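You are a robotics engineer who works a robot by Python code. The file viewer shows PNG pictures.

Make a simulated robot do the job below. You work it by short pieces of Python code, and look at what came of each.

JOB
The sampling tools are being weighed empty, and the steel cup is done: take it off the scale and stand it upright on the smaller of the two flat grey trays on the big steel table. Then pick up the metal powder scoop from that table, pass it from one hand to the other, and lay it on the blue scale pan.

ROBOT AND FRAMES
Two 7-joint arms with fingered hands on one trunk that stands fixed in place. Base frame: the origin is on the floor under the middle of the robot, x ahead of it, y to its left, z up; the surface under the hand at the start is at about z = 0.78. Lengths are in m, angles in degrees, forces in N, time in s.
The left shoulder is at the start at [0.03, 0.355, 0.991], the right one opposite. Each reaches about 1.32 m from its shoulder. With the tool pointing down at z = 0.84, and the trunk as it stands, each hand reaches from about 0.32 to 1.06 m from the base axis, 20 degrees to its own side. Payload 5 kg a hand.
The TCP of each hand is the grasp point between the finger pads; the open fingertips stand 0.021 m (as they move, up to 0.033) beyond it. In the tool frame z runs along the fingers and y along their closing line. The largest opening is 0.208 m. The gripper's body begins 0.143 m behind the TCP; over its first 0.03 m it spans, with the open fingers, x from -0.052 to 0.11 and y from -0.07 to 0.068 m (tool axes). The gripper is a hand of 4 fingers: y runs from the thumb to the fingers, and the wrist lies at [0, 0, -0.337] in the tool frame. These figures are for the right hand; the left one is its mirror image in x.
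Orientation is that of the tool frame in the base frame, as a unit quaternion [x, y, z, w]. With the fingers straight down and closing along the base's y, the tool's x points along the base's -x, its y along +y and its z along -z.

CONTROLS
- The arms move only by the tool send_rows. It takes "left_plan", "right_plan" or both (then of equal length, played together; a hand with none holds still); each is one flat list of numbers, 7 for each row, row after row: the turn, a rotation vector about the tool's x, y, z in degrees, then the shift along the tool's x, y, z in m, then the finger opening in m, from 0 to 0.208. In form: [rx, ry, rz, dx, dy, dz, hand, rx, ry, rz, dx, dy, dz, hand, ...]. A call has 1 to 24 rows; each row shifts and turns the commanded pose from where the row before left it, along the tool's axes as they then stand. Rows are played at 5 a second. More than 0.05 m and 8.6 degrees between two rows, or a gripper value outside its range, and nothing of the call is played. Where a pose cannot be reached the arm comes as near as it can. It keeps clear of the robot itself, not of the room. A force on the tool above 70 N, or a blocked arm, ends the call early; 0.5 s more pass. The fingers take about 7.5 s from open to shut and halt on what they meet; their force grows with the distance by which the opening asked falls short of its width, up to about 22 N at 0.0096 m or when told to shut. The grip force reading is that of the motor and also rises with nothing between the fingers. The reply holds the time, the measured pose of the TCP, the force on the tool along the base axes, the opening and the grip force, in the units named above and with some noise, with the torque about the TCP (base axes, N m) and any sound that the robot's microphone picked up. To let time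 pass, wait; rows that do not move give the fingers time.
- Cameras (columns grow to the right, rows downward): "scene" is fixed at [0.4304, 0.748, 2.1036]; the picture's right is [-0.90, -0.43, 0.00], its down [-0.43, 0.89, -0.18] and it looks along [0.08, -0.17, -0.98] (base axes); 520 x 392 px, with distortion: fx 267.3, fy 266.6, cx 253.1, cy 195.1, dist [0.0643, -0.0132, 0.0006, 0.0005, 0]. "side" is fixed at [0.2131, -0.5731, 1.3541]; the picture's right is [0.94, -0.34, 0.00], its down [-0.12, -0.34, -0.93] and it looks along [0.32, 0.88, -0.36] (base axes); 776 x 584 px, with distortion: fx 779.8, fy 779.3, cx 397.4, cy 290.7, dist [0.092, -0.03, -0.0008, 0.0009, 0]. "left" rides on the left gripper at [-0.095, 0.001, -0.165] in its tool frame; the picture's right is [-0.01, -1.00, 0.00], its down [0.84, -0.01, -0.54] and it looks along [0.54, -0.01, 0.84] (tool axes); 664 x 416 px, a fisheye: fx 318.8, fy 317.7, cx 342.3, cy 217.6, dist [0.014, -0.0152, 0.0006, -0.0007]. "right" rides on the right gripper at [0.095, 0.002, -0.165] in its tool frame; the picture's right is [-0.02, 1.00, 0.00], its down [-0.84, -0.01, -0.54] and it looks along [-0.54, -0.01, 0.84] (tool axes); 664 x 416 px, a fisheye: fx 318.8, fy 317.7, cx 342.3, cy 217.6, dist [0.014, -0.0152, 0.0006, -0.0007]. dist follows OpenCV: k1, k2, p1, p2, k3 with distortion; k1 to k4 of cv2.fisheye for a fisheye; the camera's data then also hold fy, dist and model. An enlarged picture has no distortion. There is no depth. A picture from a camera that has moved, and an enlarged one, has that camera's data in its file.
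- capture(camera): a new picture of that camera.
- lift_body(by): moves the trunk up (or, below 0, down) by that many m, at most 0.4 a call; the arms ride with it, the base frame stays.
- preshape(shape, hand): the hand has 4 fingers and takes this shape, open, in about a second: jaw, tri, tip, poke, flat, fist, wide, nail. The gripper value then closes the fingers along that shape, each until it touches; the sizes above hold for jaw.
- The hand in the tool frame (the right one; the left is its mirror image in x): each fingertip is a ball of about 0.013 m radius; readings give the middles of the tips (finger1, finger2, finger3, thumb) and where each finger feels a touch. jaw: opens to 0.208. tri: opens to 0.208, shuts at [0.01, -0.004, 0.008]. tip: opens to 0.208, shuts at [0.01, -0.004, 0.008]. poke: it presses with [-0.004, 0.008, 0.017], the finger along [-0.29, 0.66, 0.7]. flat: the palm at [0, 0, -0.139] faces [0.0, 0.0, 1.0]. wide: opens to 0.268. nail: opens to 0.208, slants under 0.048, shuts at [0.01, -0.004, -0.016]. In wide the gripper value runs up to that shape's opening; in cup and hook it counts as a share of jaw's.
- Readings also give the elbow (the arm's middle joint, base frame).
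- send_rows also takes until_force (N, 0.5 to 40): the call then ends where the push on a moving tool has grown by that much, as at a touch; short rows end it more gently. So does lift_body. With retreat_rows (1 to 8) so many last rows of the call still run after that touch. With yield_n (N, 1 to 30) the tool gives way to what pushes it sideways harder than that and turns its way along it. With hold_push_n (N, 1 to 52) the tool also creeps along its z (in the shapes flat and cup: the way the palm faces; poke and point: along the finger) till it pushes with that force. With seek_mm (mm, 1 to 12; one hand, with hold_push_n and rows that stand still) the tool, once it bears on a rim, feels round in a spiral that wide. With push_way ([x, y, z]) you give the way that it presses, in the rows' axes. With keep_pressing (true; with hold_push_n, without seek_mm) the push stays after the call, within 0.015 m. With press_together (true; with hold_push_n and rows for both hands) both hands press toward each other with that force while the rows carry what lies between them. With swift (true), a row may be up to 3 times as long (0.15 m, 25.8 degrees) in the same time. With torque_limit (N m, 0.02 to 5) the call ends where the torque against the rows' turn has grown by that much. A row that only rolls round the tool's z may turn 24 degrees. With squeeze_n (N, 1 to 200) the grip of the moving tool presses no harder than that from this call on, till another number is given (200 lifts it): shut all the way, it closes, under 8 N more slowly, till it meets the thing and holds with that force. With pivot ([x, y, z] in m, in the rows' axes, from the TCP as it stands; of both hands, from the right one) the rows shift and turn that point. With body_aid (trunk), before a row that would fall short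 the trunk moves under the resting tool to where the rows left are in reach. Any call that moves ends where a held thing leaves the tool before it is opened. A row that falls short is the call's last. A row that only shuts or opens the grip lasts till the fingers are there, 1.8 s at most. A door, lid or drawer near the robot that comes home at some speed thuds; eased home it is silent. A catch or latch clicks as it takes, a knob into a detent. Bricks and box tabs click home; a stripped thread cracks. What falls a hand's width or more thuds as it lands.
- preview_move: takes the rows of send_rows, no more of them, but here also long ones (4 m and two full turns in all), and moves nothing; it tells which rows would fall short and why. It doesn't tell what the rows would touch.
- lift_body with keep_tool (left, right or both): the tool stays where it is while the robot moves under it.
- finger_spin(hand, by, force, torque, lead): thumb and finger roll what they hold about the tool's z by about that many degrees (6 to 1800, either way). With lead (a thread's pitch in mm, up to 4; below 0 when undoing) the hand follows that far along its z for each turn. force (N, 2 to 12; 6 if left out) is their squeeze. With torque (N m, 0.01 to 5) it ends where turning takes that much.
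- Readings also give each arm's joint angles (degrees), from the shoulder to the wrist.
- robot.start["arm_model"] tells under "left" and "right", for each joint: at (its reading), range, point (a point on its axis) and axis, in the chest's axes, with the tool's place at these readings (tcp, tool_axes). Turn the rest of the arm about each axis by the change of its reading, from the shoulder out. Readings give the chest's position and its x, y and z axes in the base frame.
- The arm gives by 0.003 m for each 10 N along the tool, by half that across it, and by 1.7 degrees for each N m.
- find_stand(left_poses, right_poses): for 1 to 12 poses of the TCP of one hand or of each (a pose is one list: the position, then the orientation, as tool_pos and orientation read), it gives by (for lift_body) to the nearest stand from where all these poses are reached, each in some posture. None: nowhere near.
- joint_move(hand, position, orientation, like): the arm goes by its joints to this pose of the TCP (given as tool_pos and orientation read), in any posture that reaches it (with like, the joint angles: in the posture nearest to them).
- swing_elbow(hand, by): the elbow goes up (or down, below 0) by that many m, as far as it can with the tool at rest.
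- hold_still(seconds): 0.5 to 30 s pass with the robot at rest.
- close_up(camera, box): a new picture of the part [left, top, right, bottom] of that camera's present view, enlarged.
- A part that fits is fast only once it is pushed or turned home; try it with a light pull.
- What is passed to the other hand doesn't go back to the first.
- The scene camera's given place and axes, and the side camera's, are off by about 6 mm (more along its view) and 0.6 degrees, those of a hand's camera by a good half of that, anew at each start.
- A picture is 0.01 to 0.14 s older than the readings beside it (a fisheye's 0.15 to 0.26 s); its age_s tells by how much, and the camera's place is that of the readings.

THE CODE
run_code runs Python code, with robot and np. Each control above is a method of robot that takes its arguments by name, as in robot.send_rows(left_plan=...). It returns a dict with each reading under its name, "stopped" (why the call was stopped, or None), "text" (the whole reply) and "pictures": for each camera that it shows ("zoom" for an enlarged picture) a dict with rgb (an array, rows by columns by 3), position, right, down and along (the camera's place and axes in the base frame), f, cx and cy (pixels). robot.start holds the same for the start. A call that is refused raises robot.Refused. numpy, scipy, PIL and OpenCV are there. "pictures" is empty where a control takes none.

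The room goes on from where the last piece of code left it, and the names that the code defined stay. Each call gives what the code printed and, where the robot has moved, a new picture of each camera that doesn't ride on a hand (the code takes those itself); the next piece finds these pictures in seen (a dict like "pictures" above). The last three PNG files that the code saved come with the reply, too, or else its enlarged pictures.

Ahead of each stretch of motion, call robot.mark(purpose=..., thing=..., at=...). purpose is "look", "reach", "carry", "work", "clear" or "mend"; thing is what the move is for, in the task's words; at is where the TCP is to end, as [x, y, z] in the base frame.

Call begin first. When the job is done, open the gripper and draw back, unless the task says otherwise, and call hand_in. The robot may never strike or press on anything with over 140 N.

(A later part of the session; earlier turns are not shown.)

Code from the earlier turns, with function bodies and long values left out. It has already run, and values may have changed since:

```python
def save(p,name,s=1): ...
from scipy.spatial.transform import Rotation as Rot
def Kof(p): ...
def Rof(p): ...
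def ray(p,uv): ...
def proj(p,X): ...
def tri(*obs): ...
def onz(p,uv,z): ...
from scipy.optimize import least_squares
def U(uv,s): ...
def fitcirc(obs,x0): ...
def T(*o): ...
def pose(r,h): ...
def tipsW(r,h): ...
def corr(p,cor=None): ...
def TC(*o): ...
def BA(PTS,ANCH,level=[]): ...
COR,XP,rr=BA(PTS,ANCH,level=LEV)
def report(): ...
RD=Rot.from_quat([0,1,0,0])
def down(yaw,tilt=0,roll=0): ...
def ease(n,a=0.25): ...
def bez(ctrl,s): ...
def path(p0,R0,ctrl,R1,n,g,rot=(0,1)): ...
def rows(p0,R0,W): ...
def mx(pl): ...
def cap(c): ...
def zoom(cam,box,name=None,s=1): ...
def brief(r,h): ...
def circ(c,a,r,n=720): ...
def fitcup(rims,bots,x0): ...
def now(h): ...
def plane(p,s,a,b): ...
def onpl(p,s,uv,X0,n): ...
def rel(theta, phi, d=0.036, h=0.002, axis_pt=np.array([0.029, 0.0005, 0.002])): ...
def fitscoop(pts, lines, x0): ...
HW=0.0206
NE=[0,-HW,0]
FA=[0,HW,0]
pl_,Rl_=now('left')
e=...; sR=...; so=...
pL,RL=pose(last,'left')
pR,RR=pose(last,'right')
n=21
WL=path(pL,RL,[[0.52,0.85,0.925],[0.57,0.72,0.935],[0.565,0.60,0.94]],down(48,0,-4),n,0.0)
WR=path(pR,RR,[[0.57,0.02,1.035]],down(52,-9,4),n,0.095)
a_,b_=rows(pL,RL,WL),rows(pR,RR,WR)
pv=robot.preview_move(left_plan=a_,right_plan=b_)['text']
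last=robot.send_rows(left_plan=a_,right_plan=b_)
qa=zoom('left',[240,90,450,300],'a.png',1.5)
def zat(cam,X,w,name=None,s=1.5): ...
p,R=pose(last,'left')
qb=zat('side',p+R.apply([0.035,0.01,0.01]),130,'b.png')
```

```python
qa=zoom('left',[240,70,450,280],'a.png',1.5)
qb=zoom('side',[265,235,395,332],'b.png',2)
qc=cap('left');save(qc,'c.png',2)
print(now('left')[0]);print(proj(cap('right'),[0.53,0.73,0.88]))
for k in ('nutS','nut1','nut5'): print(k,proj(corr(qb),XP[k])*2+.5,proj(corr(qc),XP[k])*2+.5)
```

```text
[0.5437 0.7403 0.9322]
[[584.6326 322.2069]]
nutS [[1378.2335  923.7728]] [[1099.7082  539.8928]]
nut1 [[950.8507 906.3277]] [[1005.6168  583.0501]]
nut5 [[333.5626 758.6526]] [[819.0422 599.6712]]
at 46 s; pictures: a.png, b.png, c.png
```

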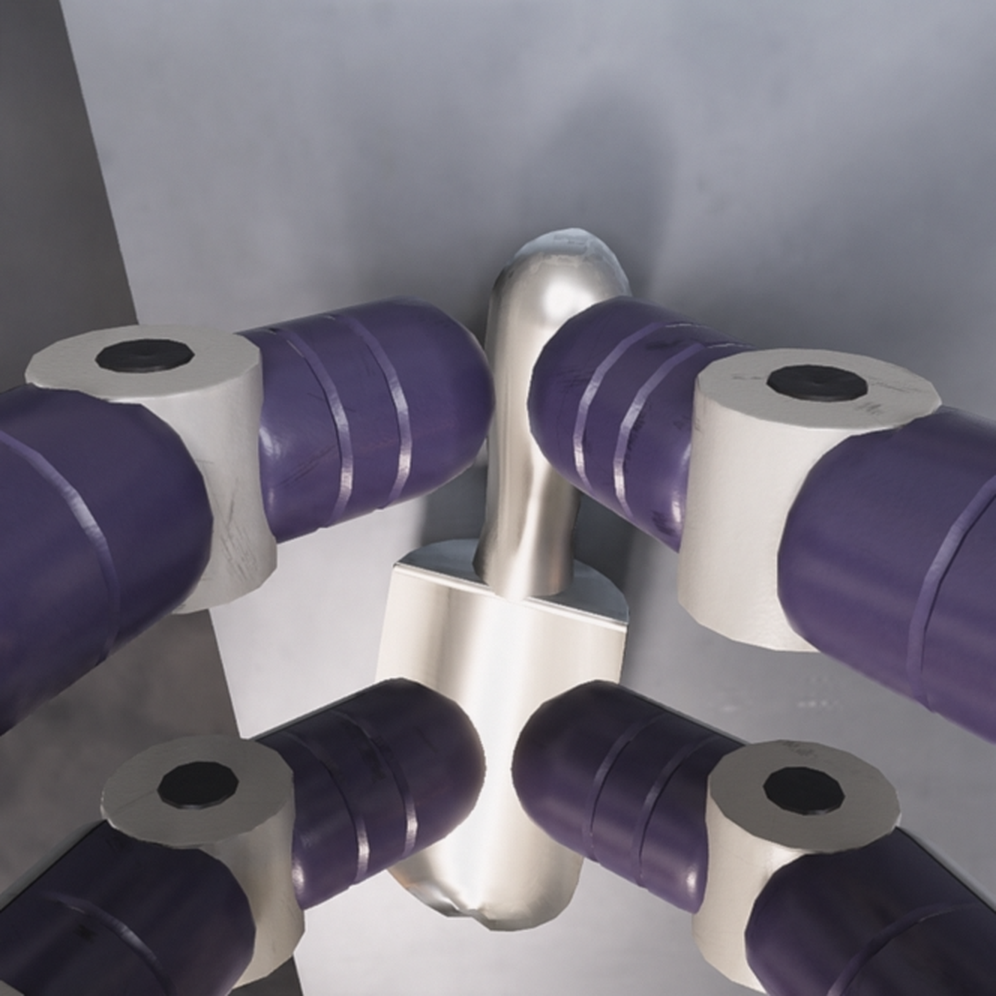

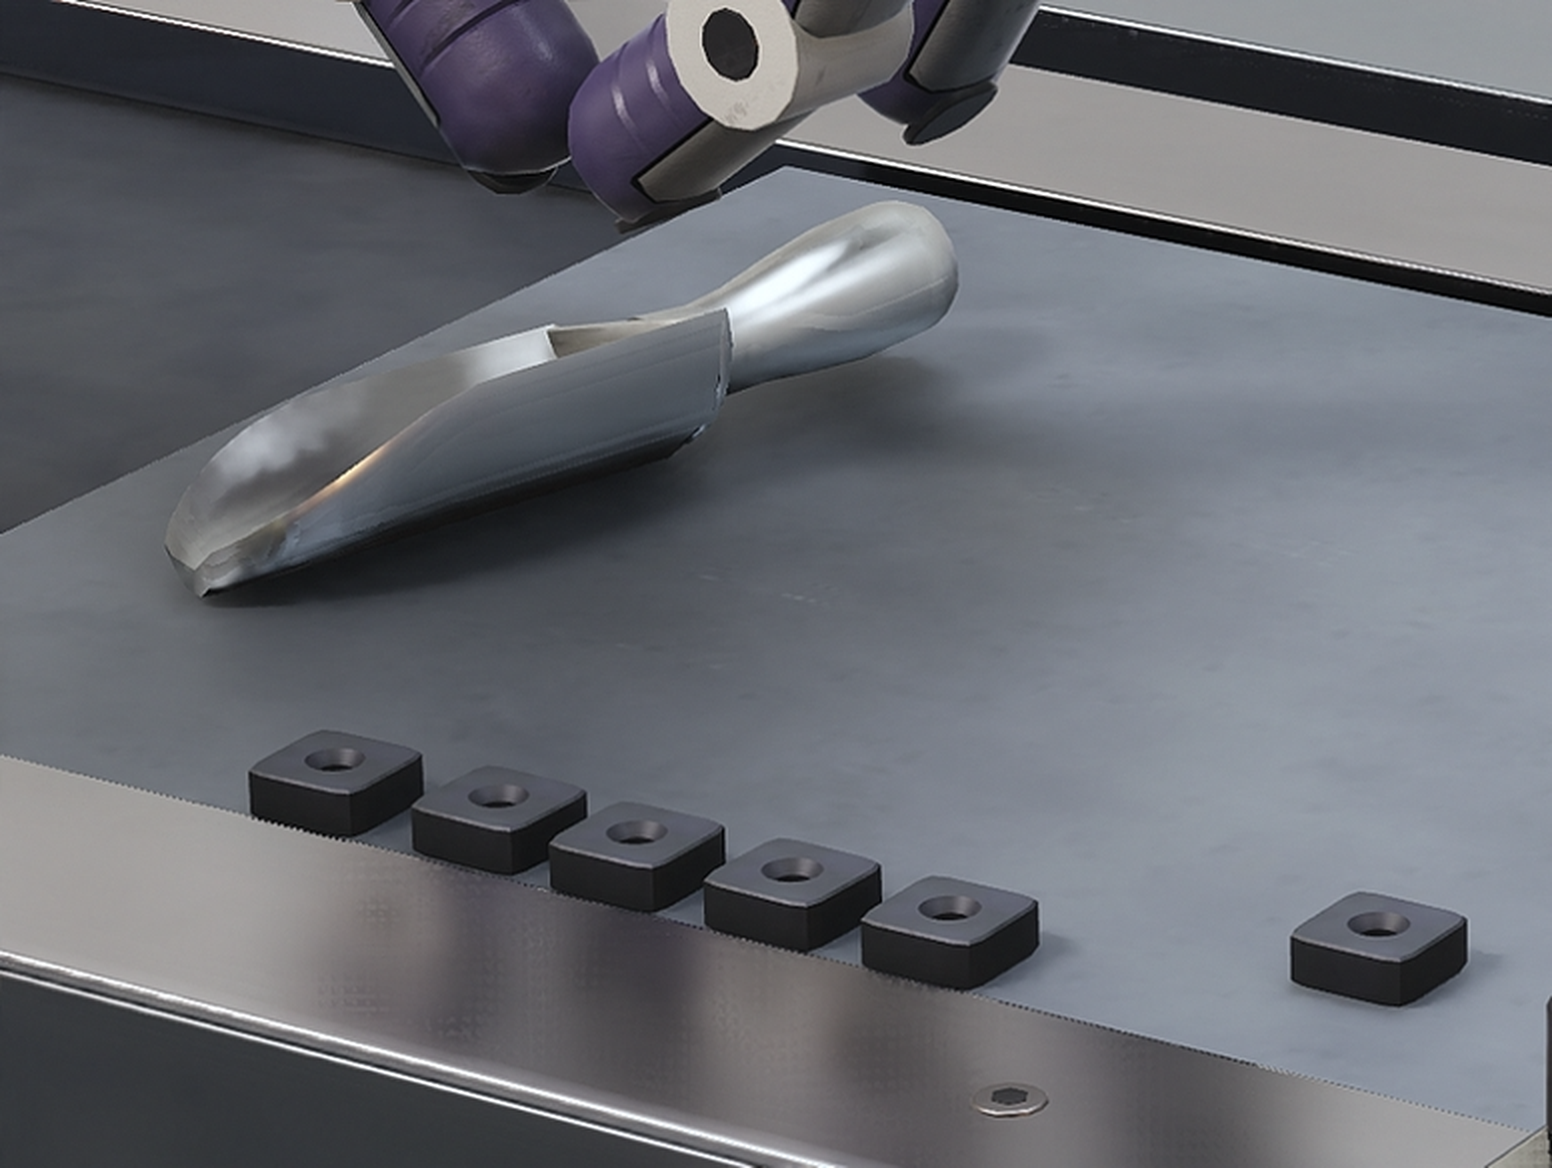

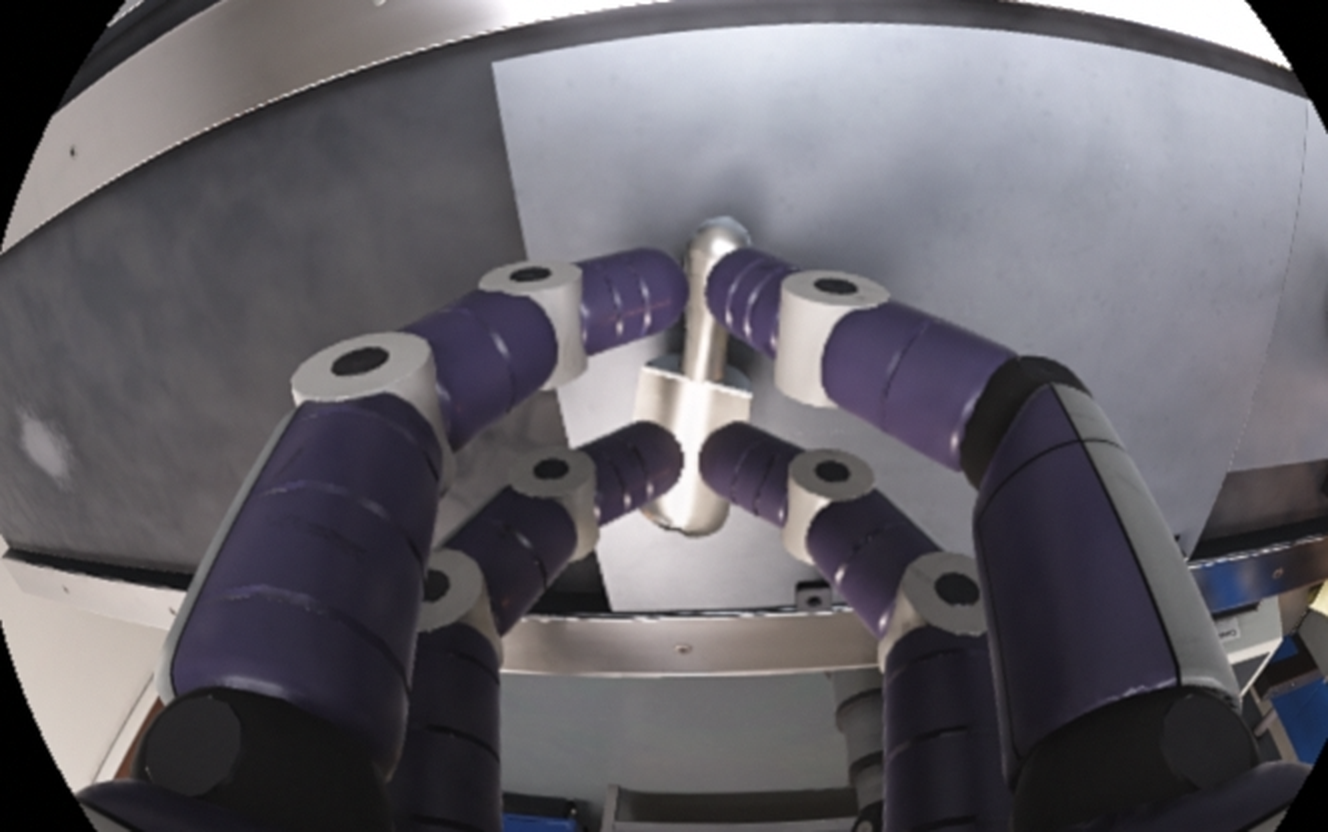

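```python
print('near',TC((qa,1.5,(628,624)),(qb,2,(726,309))),'far',TC((qa,1.5,(395,563)),(qb,2,(553,324))))
print('nose',TC((qa,1.5,(487,924)),(qb,2,(197,571))),TC((qa,1.5,(445,915)),(qb,2,(166,545))))
print('knob',TC((qa,1.5,(560,300)),(qb,2,(886,272))))
for k,uv in (('bigfar',(492,62)),('nut5',(814,599)),('D',(683,649))): print(k,onz(corr(qc),U(uv,2),XP[k][2])-XP[k])
pl_,Rl_=now('left')
so,sR,e=fitscoop([(qa,1.5,(628,624),NE,.6),(qa,1.5,(395,563),FA,.6),(qb,2,(726,309),NE,1),(qb,2,(553,324),FA,1)],
  [(qa,1.5,(377,682),FA,0,.6),(qb,2,(490,380),NE,0,1),(qb,2,(350,378),FA,0,1),(qb,2,(650,460),[0,0,0],HW,.5),(qb,2,(450,525),[0,0,0],HW,.5),(qa,1.5,(620,682),NE,0,.6)],
  np.r_[pl_+Rl_.apply([0.018,0.0,0.045]),(Rl_*Rot.from_euler('x',20,degrees=True)).as_rotvec()])
print(e);print(so,sR.as_matrix(),(RD.inv()*sR).as_euler('ZYX',degrees=True))
for uv in [(600,346),(490,380),(440,406),(380,450),(300,503),(230,548)]:
    o,d=ray(corr(qb),U(uv,2));o=sR.inv().apply(o-so);d=sR.inv().apply(d)
    A=d[1]**2+d[2]**2;Bq=2*(o[1]*d[1]+o[2]*d[2]);Cq=o[1]**2+o[2]**2-HW**2;t=(-Bq-np.sqrt(max(0,Bq*Bq-4*A*Cq)))/2/A;print(uv,o+t*d)
```

```text
near (array([0.539 , 0.7163, 0.8938]), array([0.4, 0.4])) far (array([0.5203, 0.7524, 0.8819]), array([1., 1.]))
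nose (array([0.4521, 0.6879, 0.8726]), array([0.4, 0.4])) (array([0.4496, 0.6972, 0.8737]), array([0.4, 0.4]))
knob (array([0.5743, 0.7559, 0.8831]), array([0.7, 0.7]))
bigfar [-0.002   0.0017  0.    ]
nut5 [-0.0011  0.0025  0.    ]
D [-0.0027  0.0006  0.    ]
[-0.3  0.3  0.   0.2  0.9 -0.3  0.3 -0.3 -0.6 -0.5  0.1 -0.2 -1.3 -0.
 -0.2  0.4  0.6  0.6]
[0.53   0.7346 0.8876] [[-0.8942 -0.4328  0.1144]
 [-0.4476  0.8599 -0.2454]
 [ 0.0079 -0.2707 -0.9626]] [-26.591    0.4499  15.7037]
(600, 346) [ 0.0238 -0.0206 -0.0002]
(490, 380) [ 0.0449 -0.0206 -0.    ]
(440, 406) [ 0.0547 -0.0205  0.0016]
(380, 450) [ 0.0664 -0.0199  0.0053]
(300, 503) [ 0.081  -0.0182  0.0096]
(230, 548) [ 0.0929 -0.0157  0.0133]
at 46 s; pictures: none, as the robot has not moved
```

```python
SO,SR=so.copy(),sR
RG=down(26.6,0,-5)
axp=SO+SR.apply([0.047,0,0]);pin=axp+RG.apply([0,-0.0196,0.0005])
pG=pin-RG.apply([-0.029,0,0.008]);print(pG,pG+RG.apply([[-.029,.02,.008],[-.029,-.02,.008],[.029,-.02,.008]]))
p,R=pose(last,'left')
W=path(p,R,[pG+[0,0,0.042],pG+[0,0,0.024]],RG,8,0.014,rot=(0,0.85))
robot.mark(purpose='mend',thing='metal powder scoop',at=list(map(float,pG)))
last=robot.send_rows(left_plan=rows(p,R,W));brief(last,'left')
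qa=zoom('left',[240,20,450,230],'a.png',1.5)
qb=zoom('side',[245,215,375,312],'b.png',1.5)
print(now('left')[0])
```

```text
[0.4711 0.6825 0.8938] [[0.4878 0.7139 0.8875]
 [0.5056 0.6783 0.884 ]
 [0.4537 0.6523 0.884 ]]
stopped: None
time_s: 48.3
left_tool_pos: [0.4726, 0.6823, 0.917]
left_orientation: [-0.23, 0.972, 0.043, -0.008]
left_force: [0.4, 0.0, 0.4]
left_moment: [0.0, 0.01, -0.01]
left_grip_width: 0.0122
left_finger_force: 0.2
left_shape: jaw
left_fingertips: [[-0.0291, 0.0183, 0.0092], [0.0289, 0.0209, 0.0092], [0.0288, -0.0204, 0.0092], [-0.0287, -0.0205, 0.0093]]
left_joint angles: [9.6, 128.0, -3.0, 113.0, -56.7, 84.1, -46.5]
left_elbow: [0.0258, 0.7594, 1.3049]
left joints allow a turn about the tool's z of: [130.0, -230.0]
[0.4725 0.6817 0.9174]
at 48 s; pictures: scene, side, a.png, b.png
```

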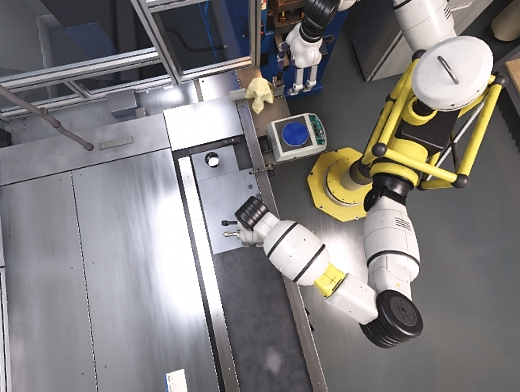

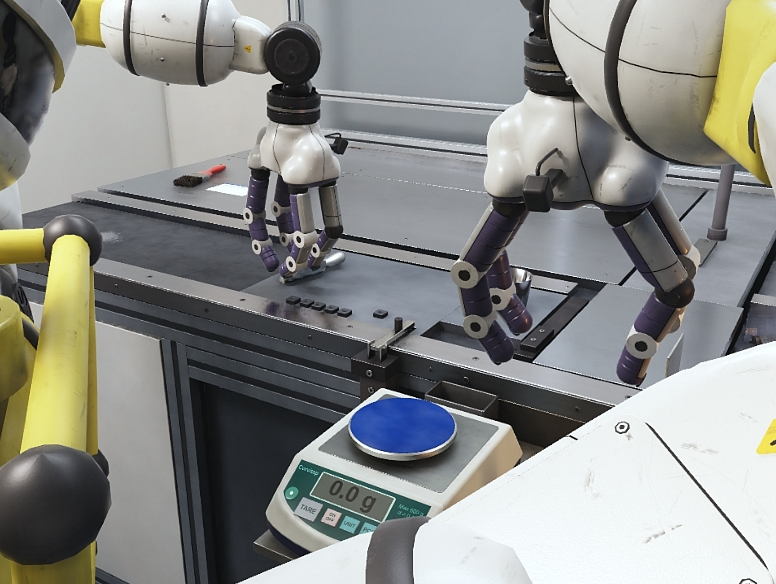

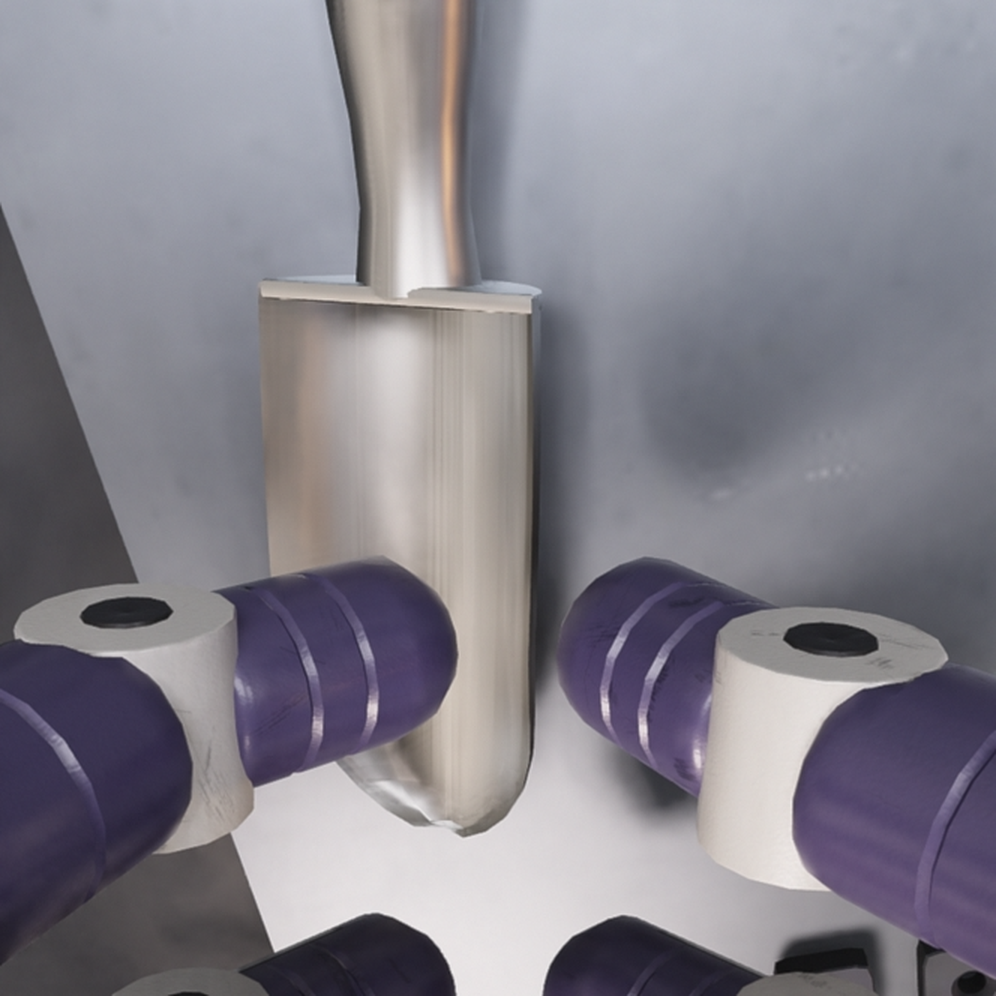

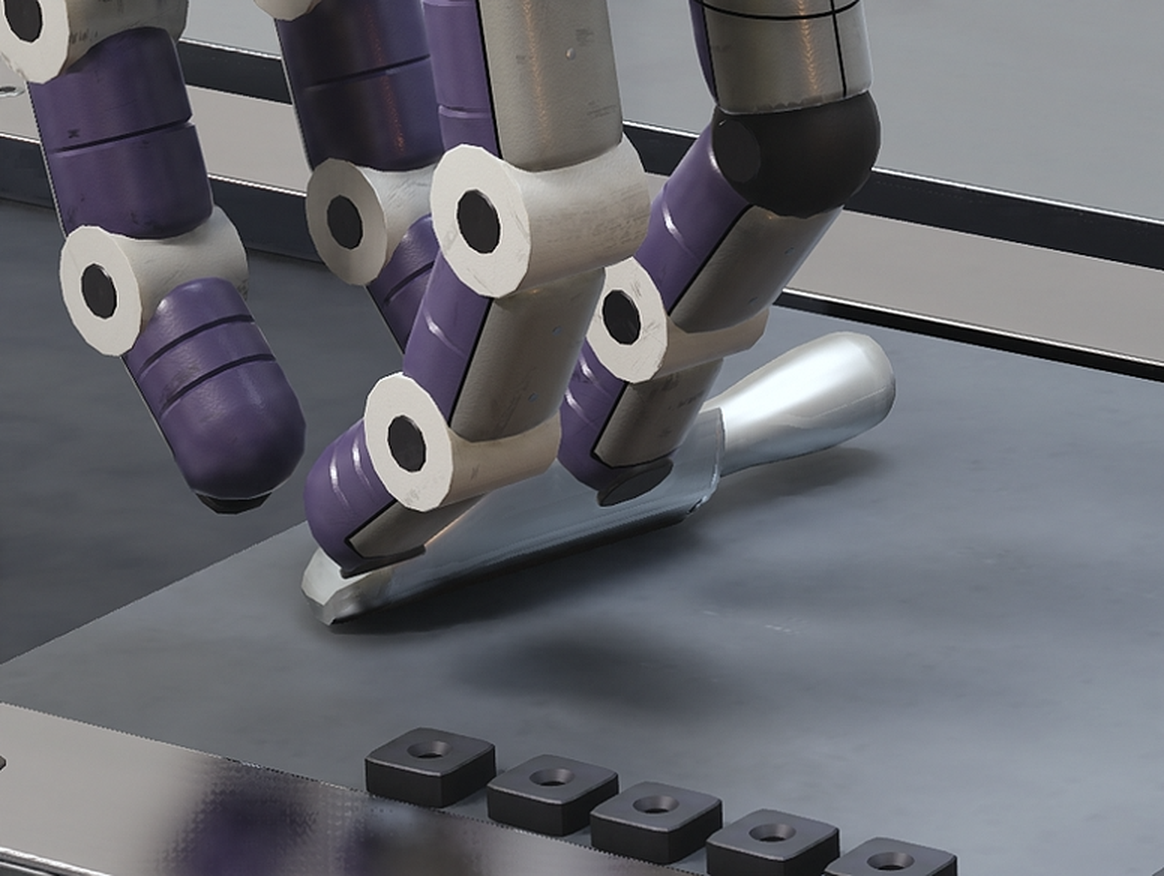

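```python
p,R=now('left')
for nm,M,uv in (('near',NE,(532,296)),('far',FA,(260,281))):
    X=SO+SR.apply(M);Y=onz(corr(qa),U(uv,1.5),X[2]);print(nm,R.inv().apply(Y-X),RG.inv().apply(Y-pG))
for uv in [(531,500),(529,650)]: print(RG.inv().apply(onz(corr(qa),U(uv,1.5),0.8935)-pG))
print('nose',RG.inv().apply(onz(corr(qa),U((462,836),1.5),0.873)-pG),RG.inv().apply(onz(corr(qa),U((510,805),1.5),0.879)-pG))
print(proj(corr(qa),p+R.apply(last['left_fingertips']))*1.5)
```

```text
near [-0.0008  0.0002  0.    ] [-0.0769  0.0005  0.0006]
far [-0.0011  0.0001  0.    ] [-0.077   0.0389  0.0152]
[-0.0507 -0.0002  0.0002]
[-0.0284 -0.0005  0.0002]
nose [0.0149 0.0101 0.0217] [0.0051 0.0014 0.0149]
[[ 394.6212  671.7116]
 [ 388.5255 1003.168 ]
 [ 635.0383 1005.596 ]
 [ 666.2256  677.4758]]
at 48 s; pictures: none, as the robot has not moved
```

```python
p=np.array([0.47255,0.682,0.9172]);R=now('left')[1]
pG2=pG+RG.apply([0,-0.0007,0])
W=path(p,R,[pG2+[0,0,0.012],pG2],RG,6,0.014)
last=robot.send_rows(left_plan=rows(p,R,W),until_force=2.0);brief(last,'left')
qa=zoom('left',[240,20,450,230],'a.png',1.5)
qb=zoom('side',[245,225,375,322],'b.png',1.5)
print(now('left')[0])
```

```text
stopped: stopped in row 6 (left hand): the force on the tool changed by as much as was asked; the commanded pose now lies on the row's line, as far along as the tool got
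time_s: 50.3
left_tool_pos: [0.4704, 0.681, 0.894]
left_orientation: [-0.23, 0.972, 0.042, -0.012]
left_force: [-0.2, 0.1, 1.5]
left_moment: [0.03, -0.03, 0.03]
left_grip_width: 0.0122
left_finger_force: 0.0
left_shape: jaw
left_fingertips: [[-0.0294, 0.019, 0.0083], [0.0289, 0.0209, 0.0092], [0.0288, -0.0204, 0.0092], [-0.0287, -0.0205, 0.0093]]
left_touch: [[-0.0257, 0.017, 0.0236], -, -, -]
left_joint angles: [9.0, 127.4, -4.5, 114.2, -57.7, 82.4, -46.1]
left_elbow: [0.0297, 0.763, 1.3022]
left joints allow a turn about the tool's z of: [130.0, -230.0]
stopped in row 6 (left hand): the force on the tool changed by as much as was asked; the commanded pose now lies on the row's line, as far along as the tool got
[0.4707 0.6826 0.8945]
at 50 s; pictures: scene, side, a.png, b.png
```

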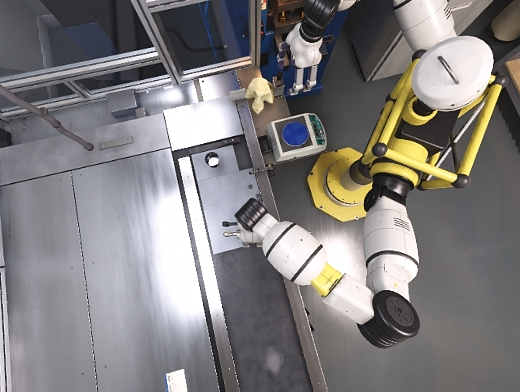

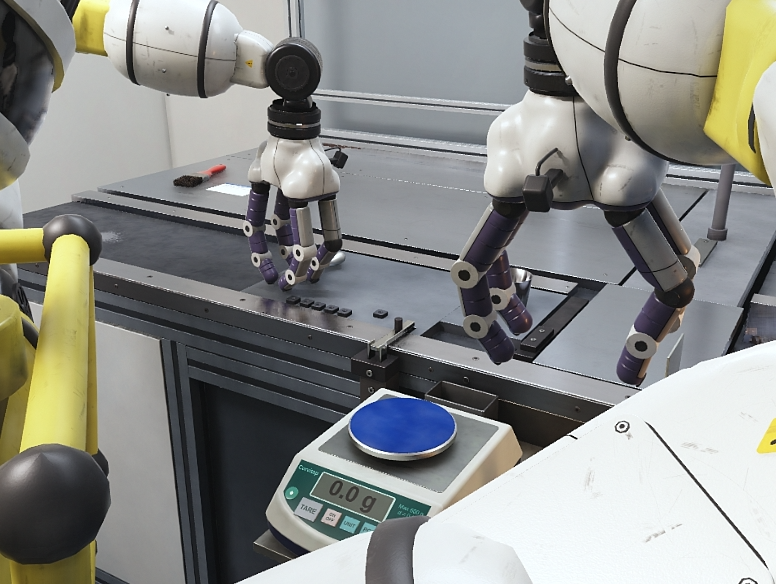

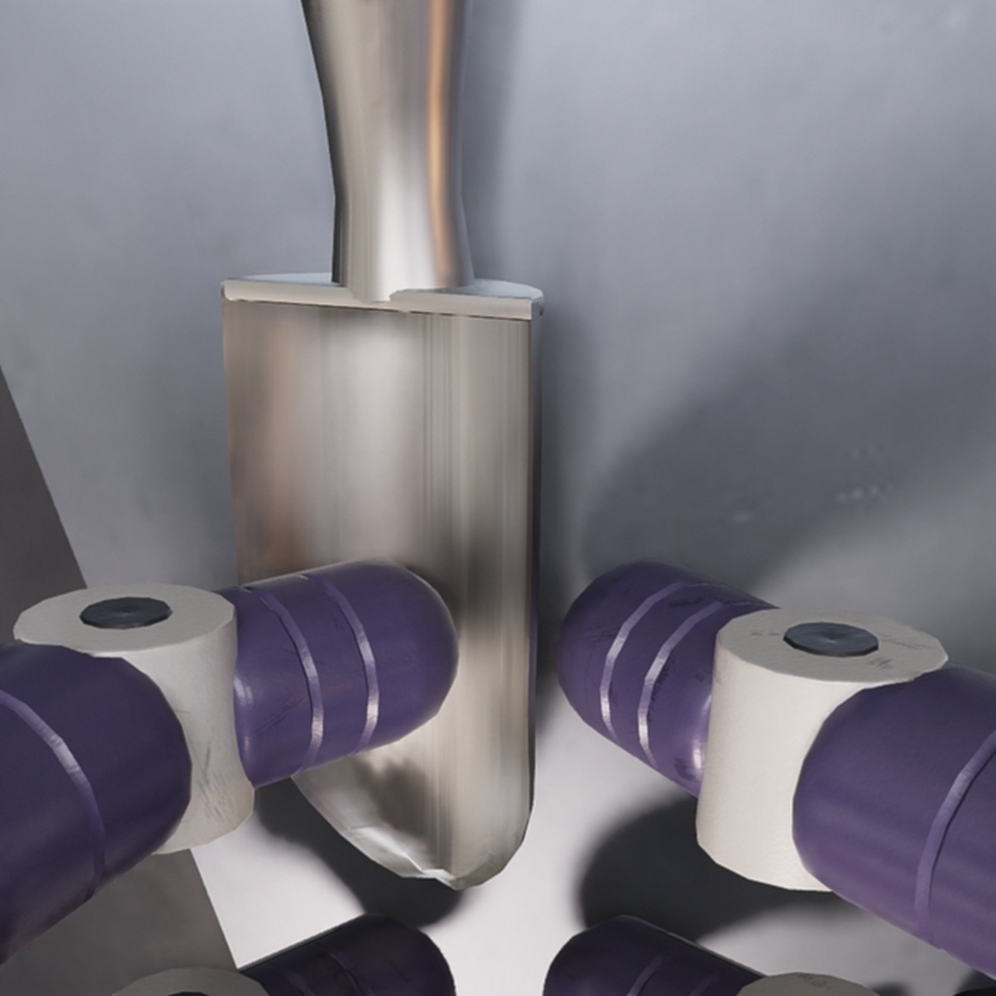

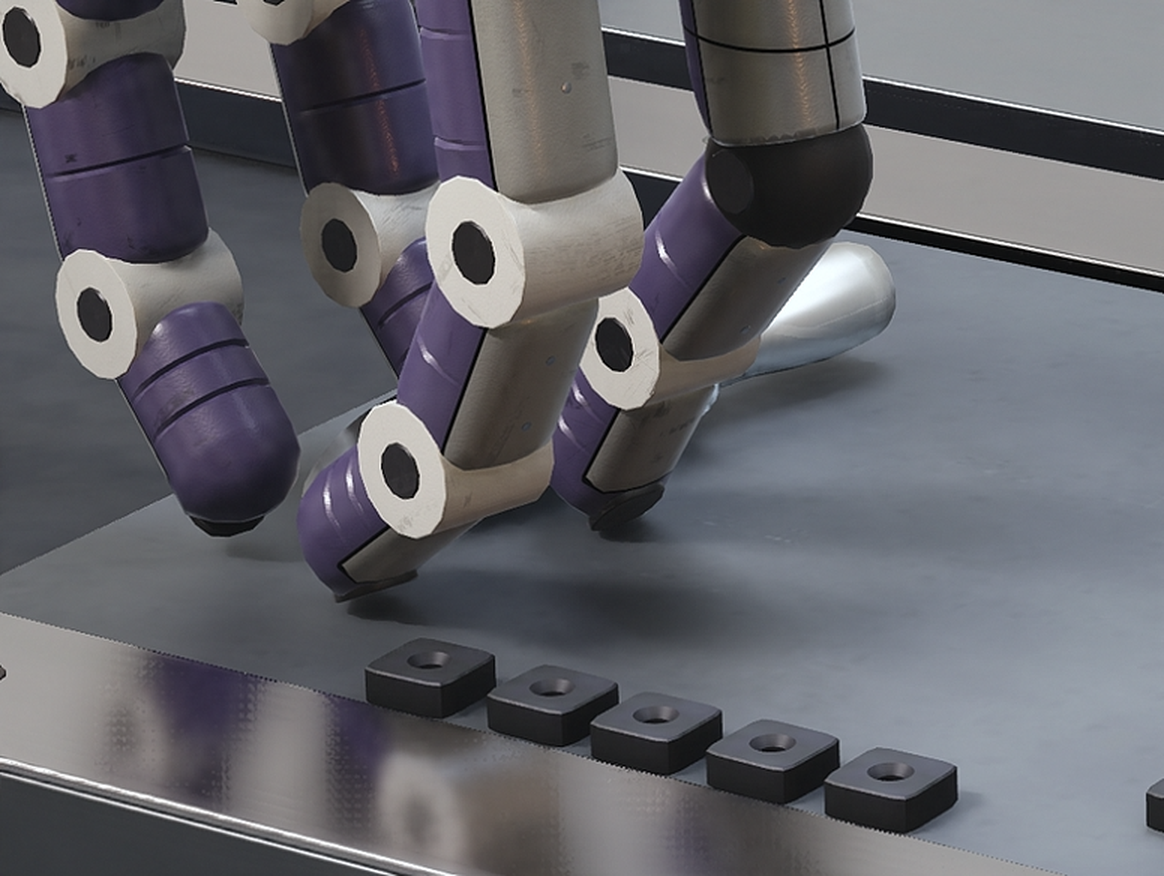

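```python
pl=[0,0,0,0,0.003,-0.0006,0.014]+[0,0,0,0,0.003,-0.0004,0.0]+[0,0,0,0,0,0,0.0]
last=robot.send_rows(left_plan=pl,squeeze_n=18);brief(last,'left')
qa=zoom('left',[240,20,450,230],'a.png',1.5)
qb=zoom('side',[245,225,375,322],'b.png',1.5)
print(now('left')[0])
```

```text
stopped: None
time_s: 51.4
left_tool_pos: [0.4673, 0.6881, 0.899]
left_orientation: [-0.231, 0.972, 0.044, -0.01]
left_force: [-1.0, 0.9, 7.4]
left_moment: [0.24, -0.11, -0.02]
left_grip_width: 0.0015
left_finger_force: 11.8
left_shape: jaw
left_fingertips: [[-0.0289, 0.0124, 0.008], [0.0289, 0.0101, 0.0074], [0.0288, -0.0097, 0.0073], [-0.029, -0.0123, 0.0076]]
left_touch: [[-0.0255, 0.0072, 0.0204], -, -, [-0.0296, -0.0022, 0.009]]
left_joint angles: [9.9, 127.4, -5.0, 114.0, -57.9, 82.8, -46.6]
left_elbow: [0.0244, 0.7628, 1.2982]
left joints allow a turn about the tool's z of: [130.0, -230.0]
[0.4678 0.6879 0.8991]
at 51 s; pictures: scene, side, a.png, b.png
```

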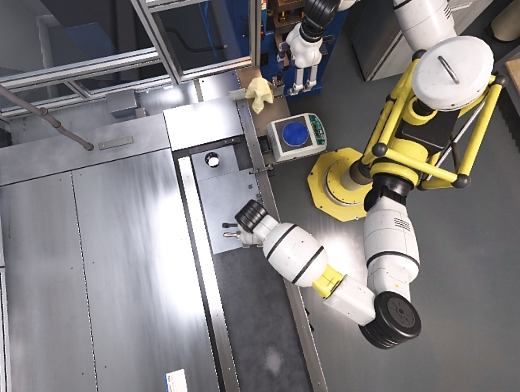

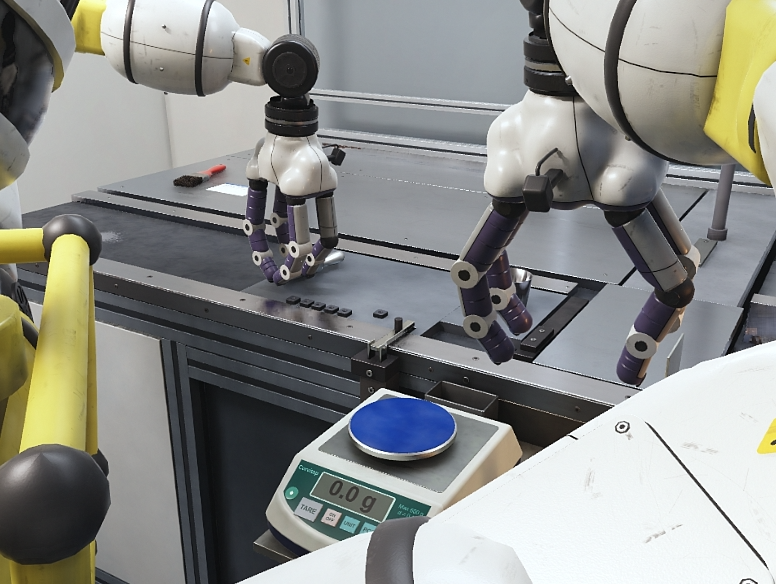

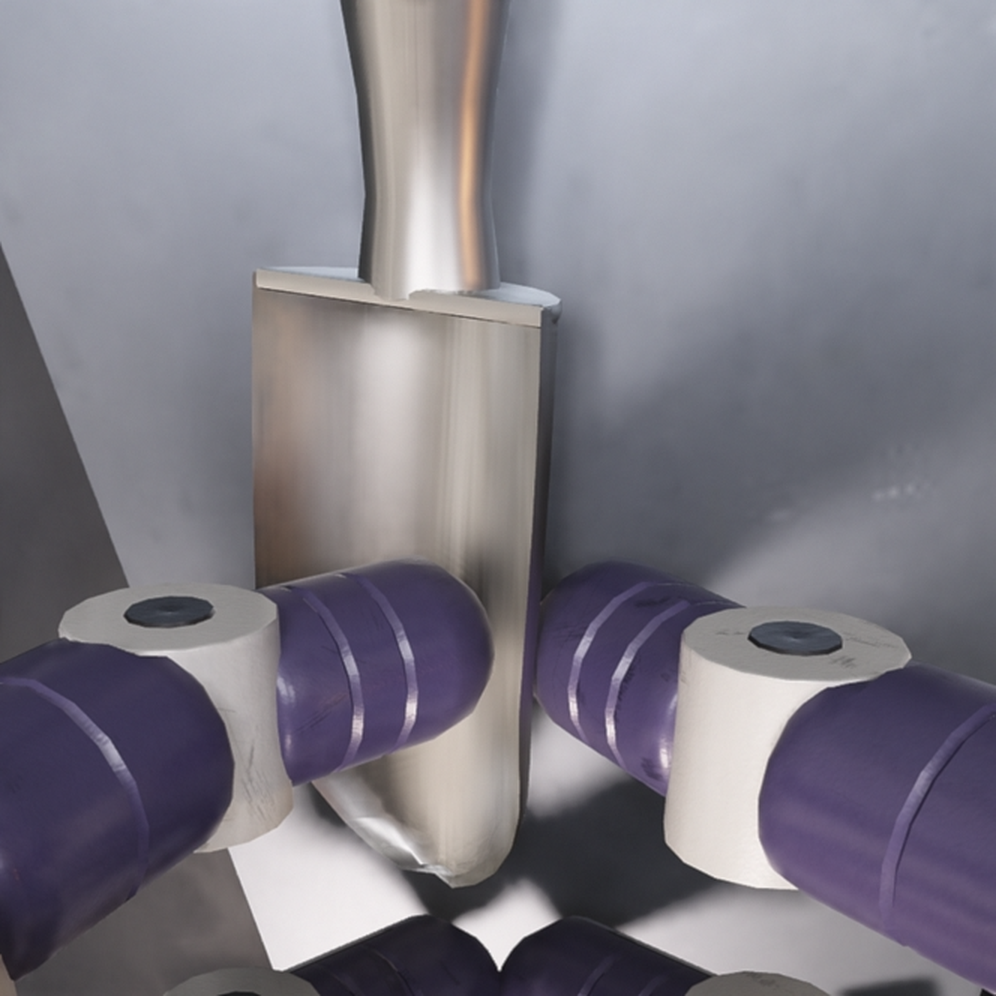

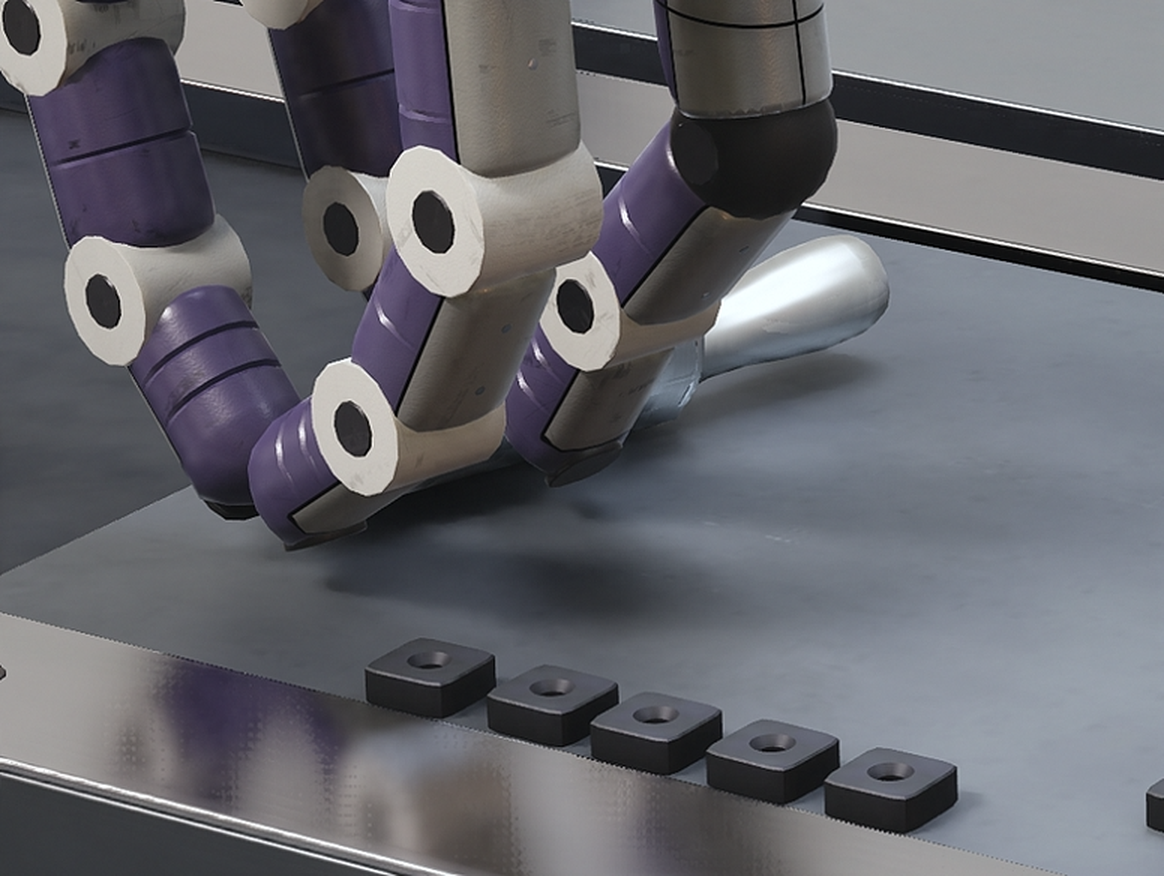

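```python
p,R=pose(last,'left')
W=path(p,R,[p+[0,0,0.022]],R,6,0.0)
last=robot.send_rows(left_plan=rows(p,R,W));brief(last,'left')
qa=zoom('left',[240,0,450,210],'a.png',1.5)
qb=zoom('side',[245,215,375,312],'b.png',1.5)
qs=zat('scene',[0.53,0.73,0.89],87,'c.png',2)
print(now('left')[0])
```

```text
stopped: None
time_s: 52.9
left_tool_pos: [0.4662, 0.6888, 0.9177]
left_orientation: [-0.23, 0.972, 0.041, -0.014]
left_force: [0.0, -1.1, -1.5]
left_moment: [-0.03, 0.03, 0.0]
left_grip_width: 0.0005
left_finger_force: 18.1
left_shape: jaw
left_fingertips: [[-0.0286, 0.0109, 0.007], [0.0289, 0.0101, 0.0074], [0.0288, -0.0097, 0.0073], [-0.0293, -0.0107, 0.0071]]
left_touch: [[-0.0287, 0.0021, 0.0087], -, -, [-0.0294, -0.0011, 0.0087]]
left_joint angles: [10.4, 127.9, -4.0, 112.6, -56.4, 84.7, -47.5]
left_elbow: [0.0239, 0.7606, 1.3017]
left joints allow a turn about the tool's z of: [130.0, -230.0]
[0.4664 0.6882 0.9171]
at 53 s; pictures: scene, side, a.png, b.png, c.png
```

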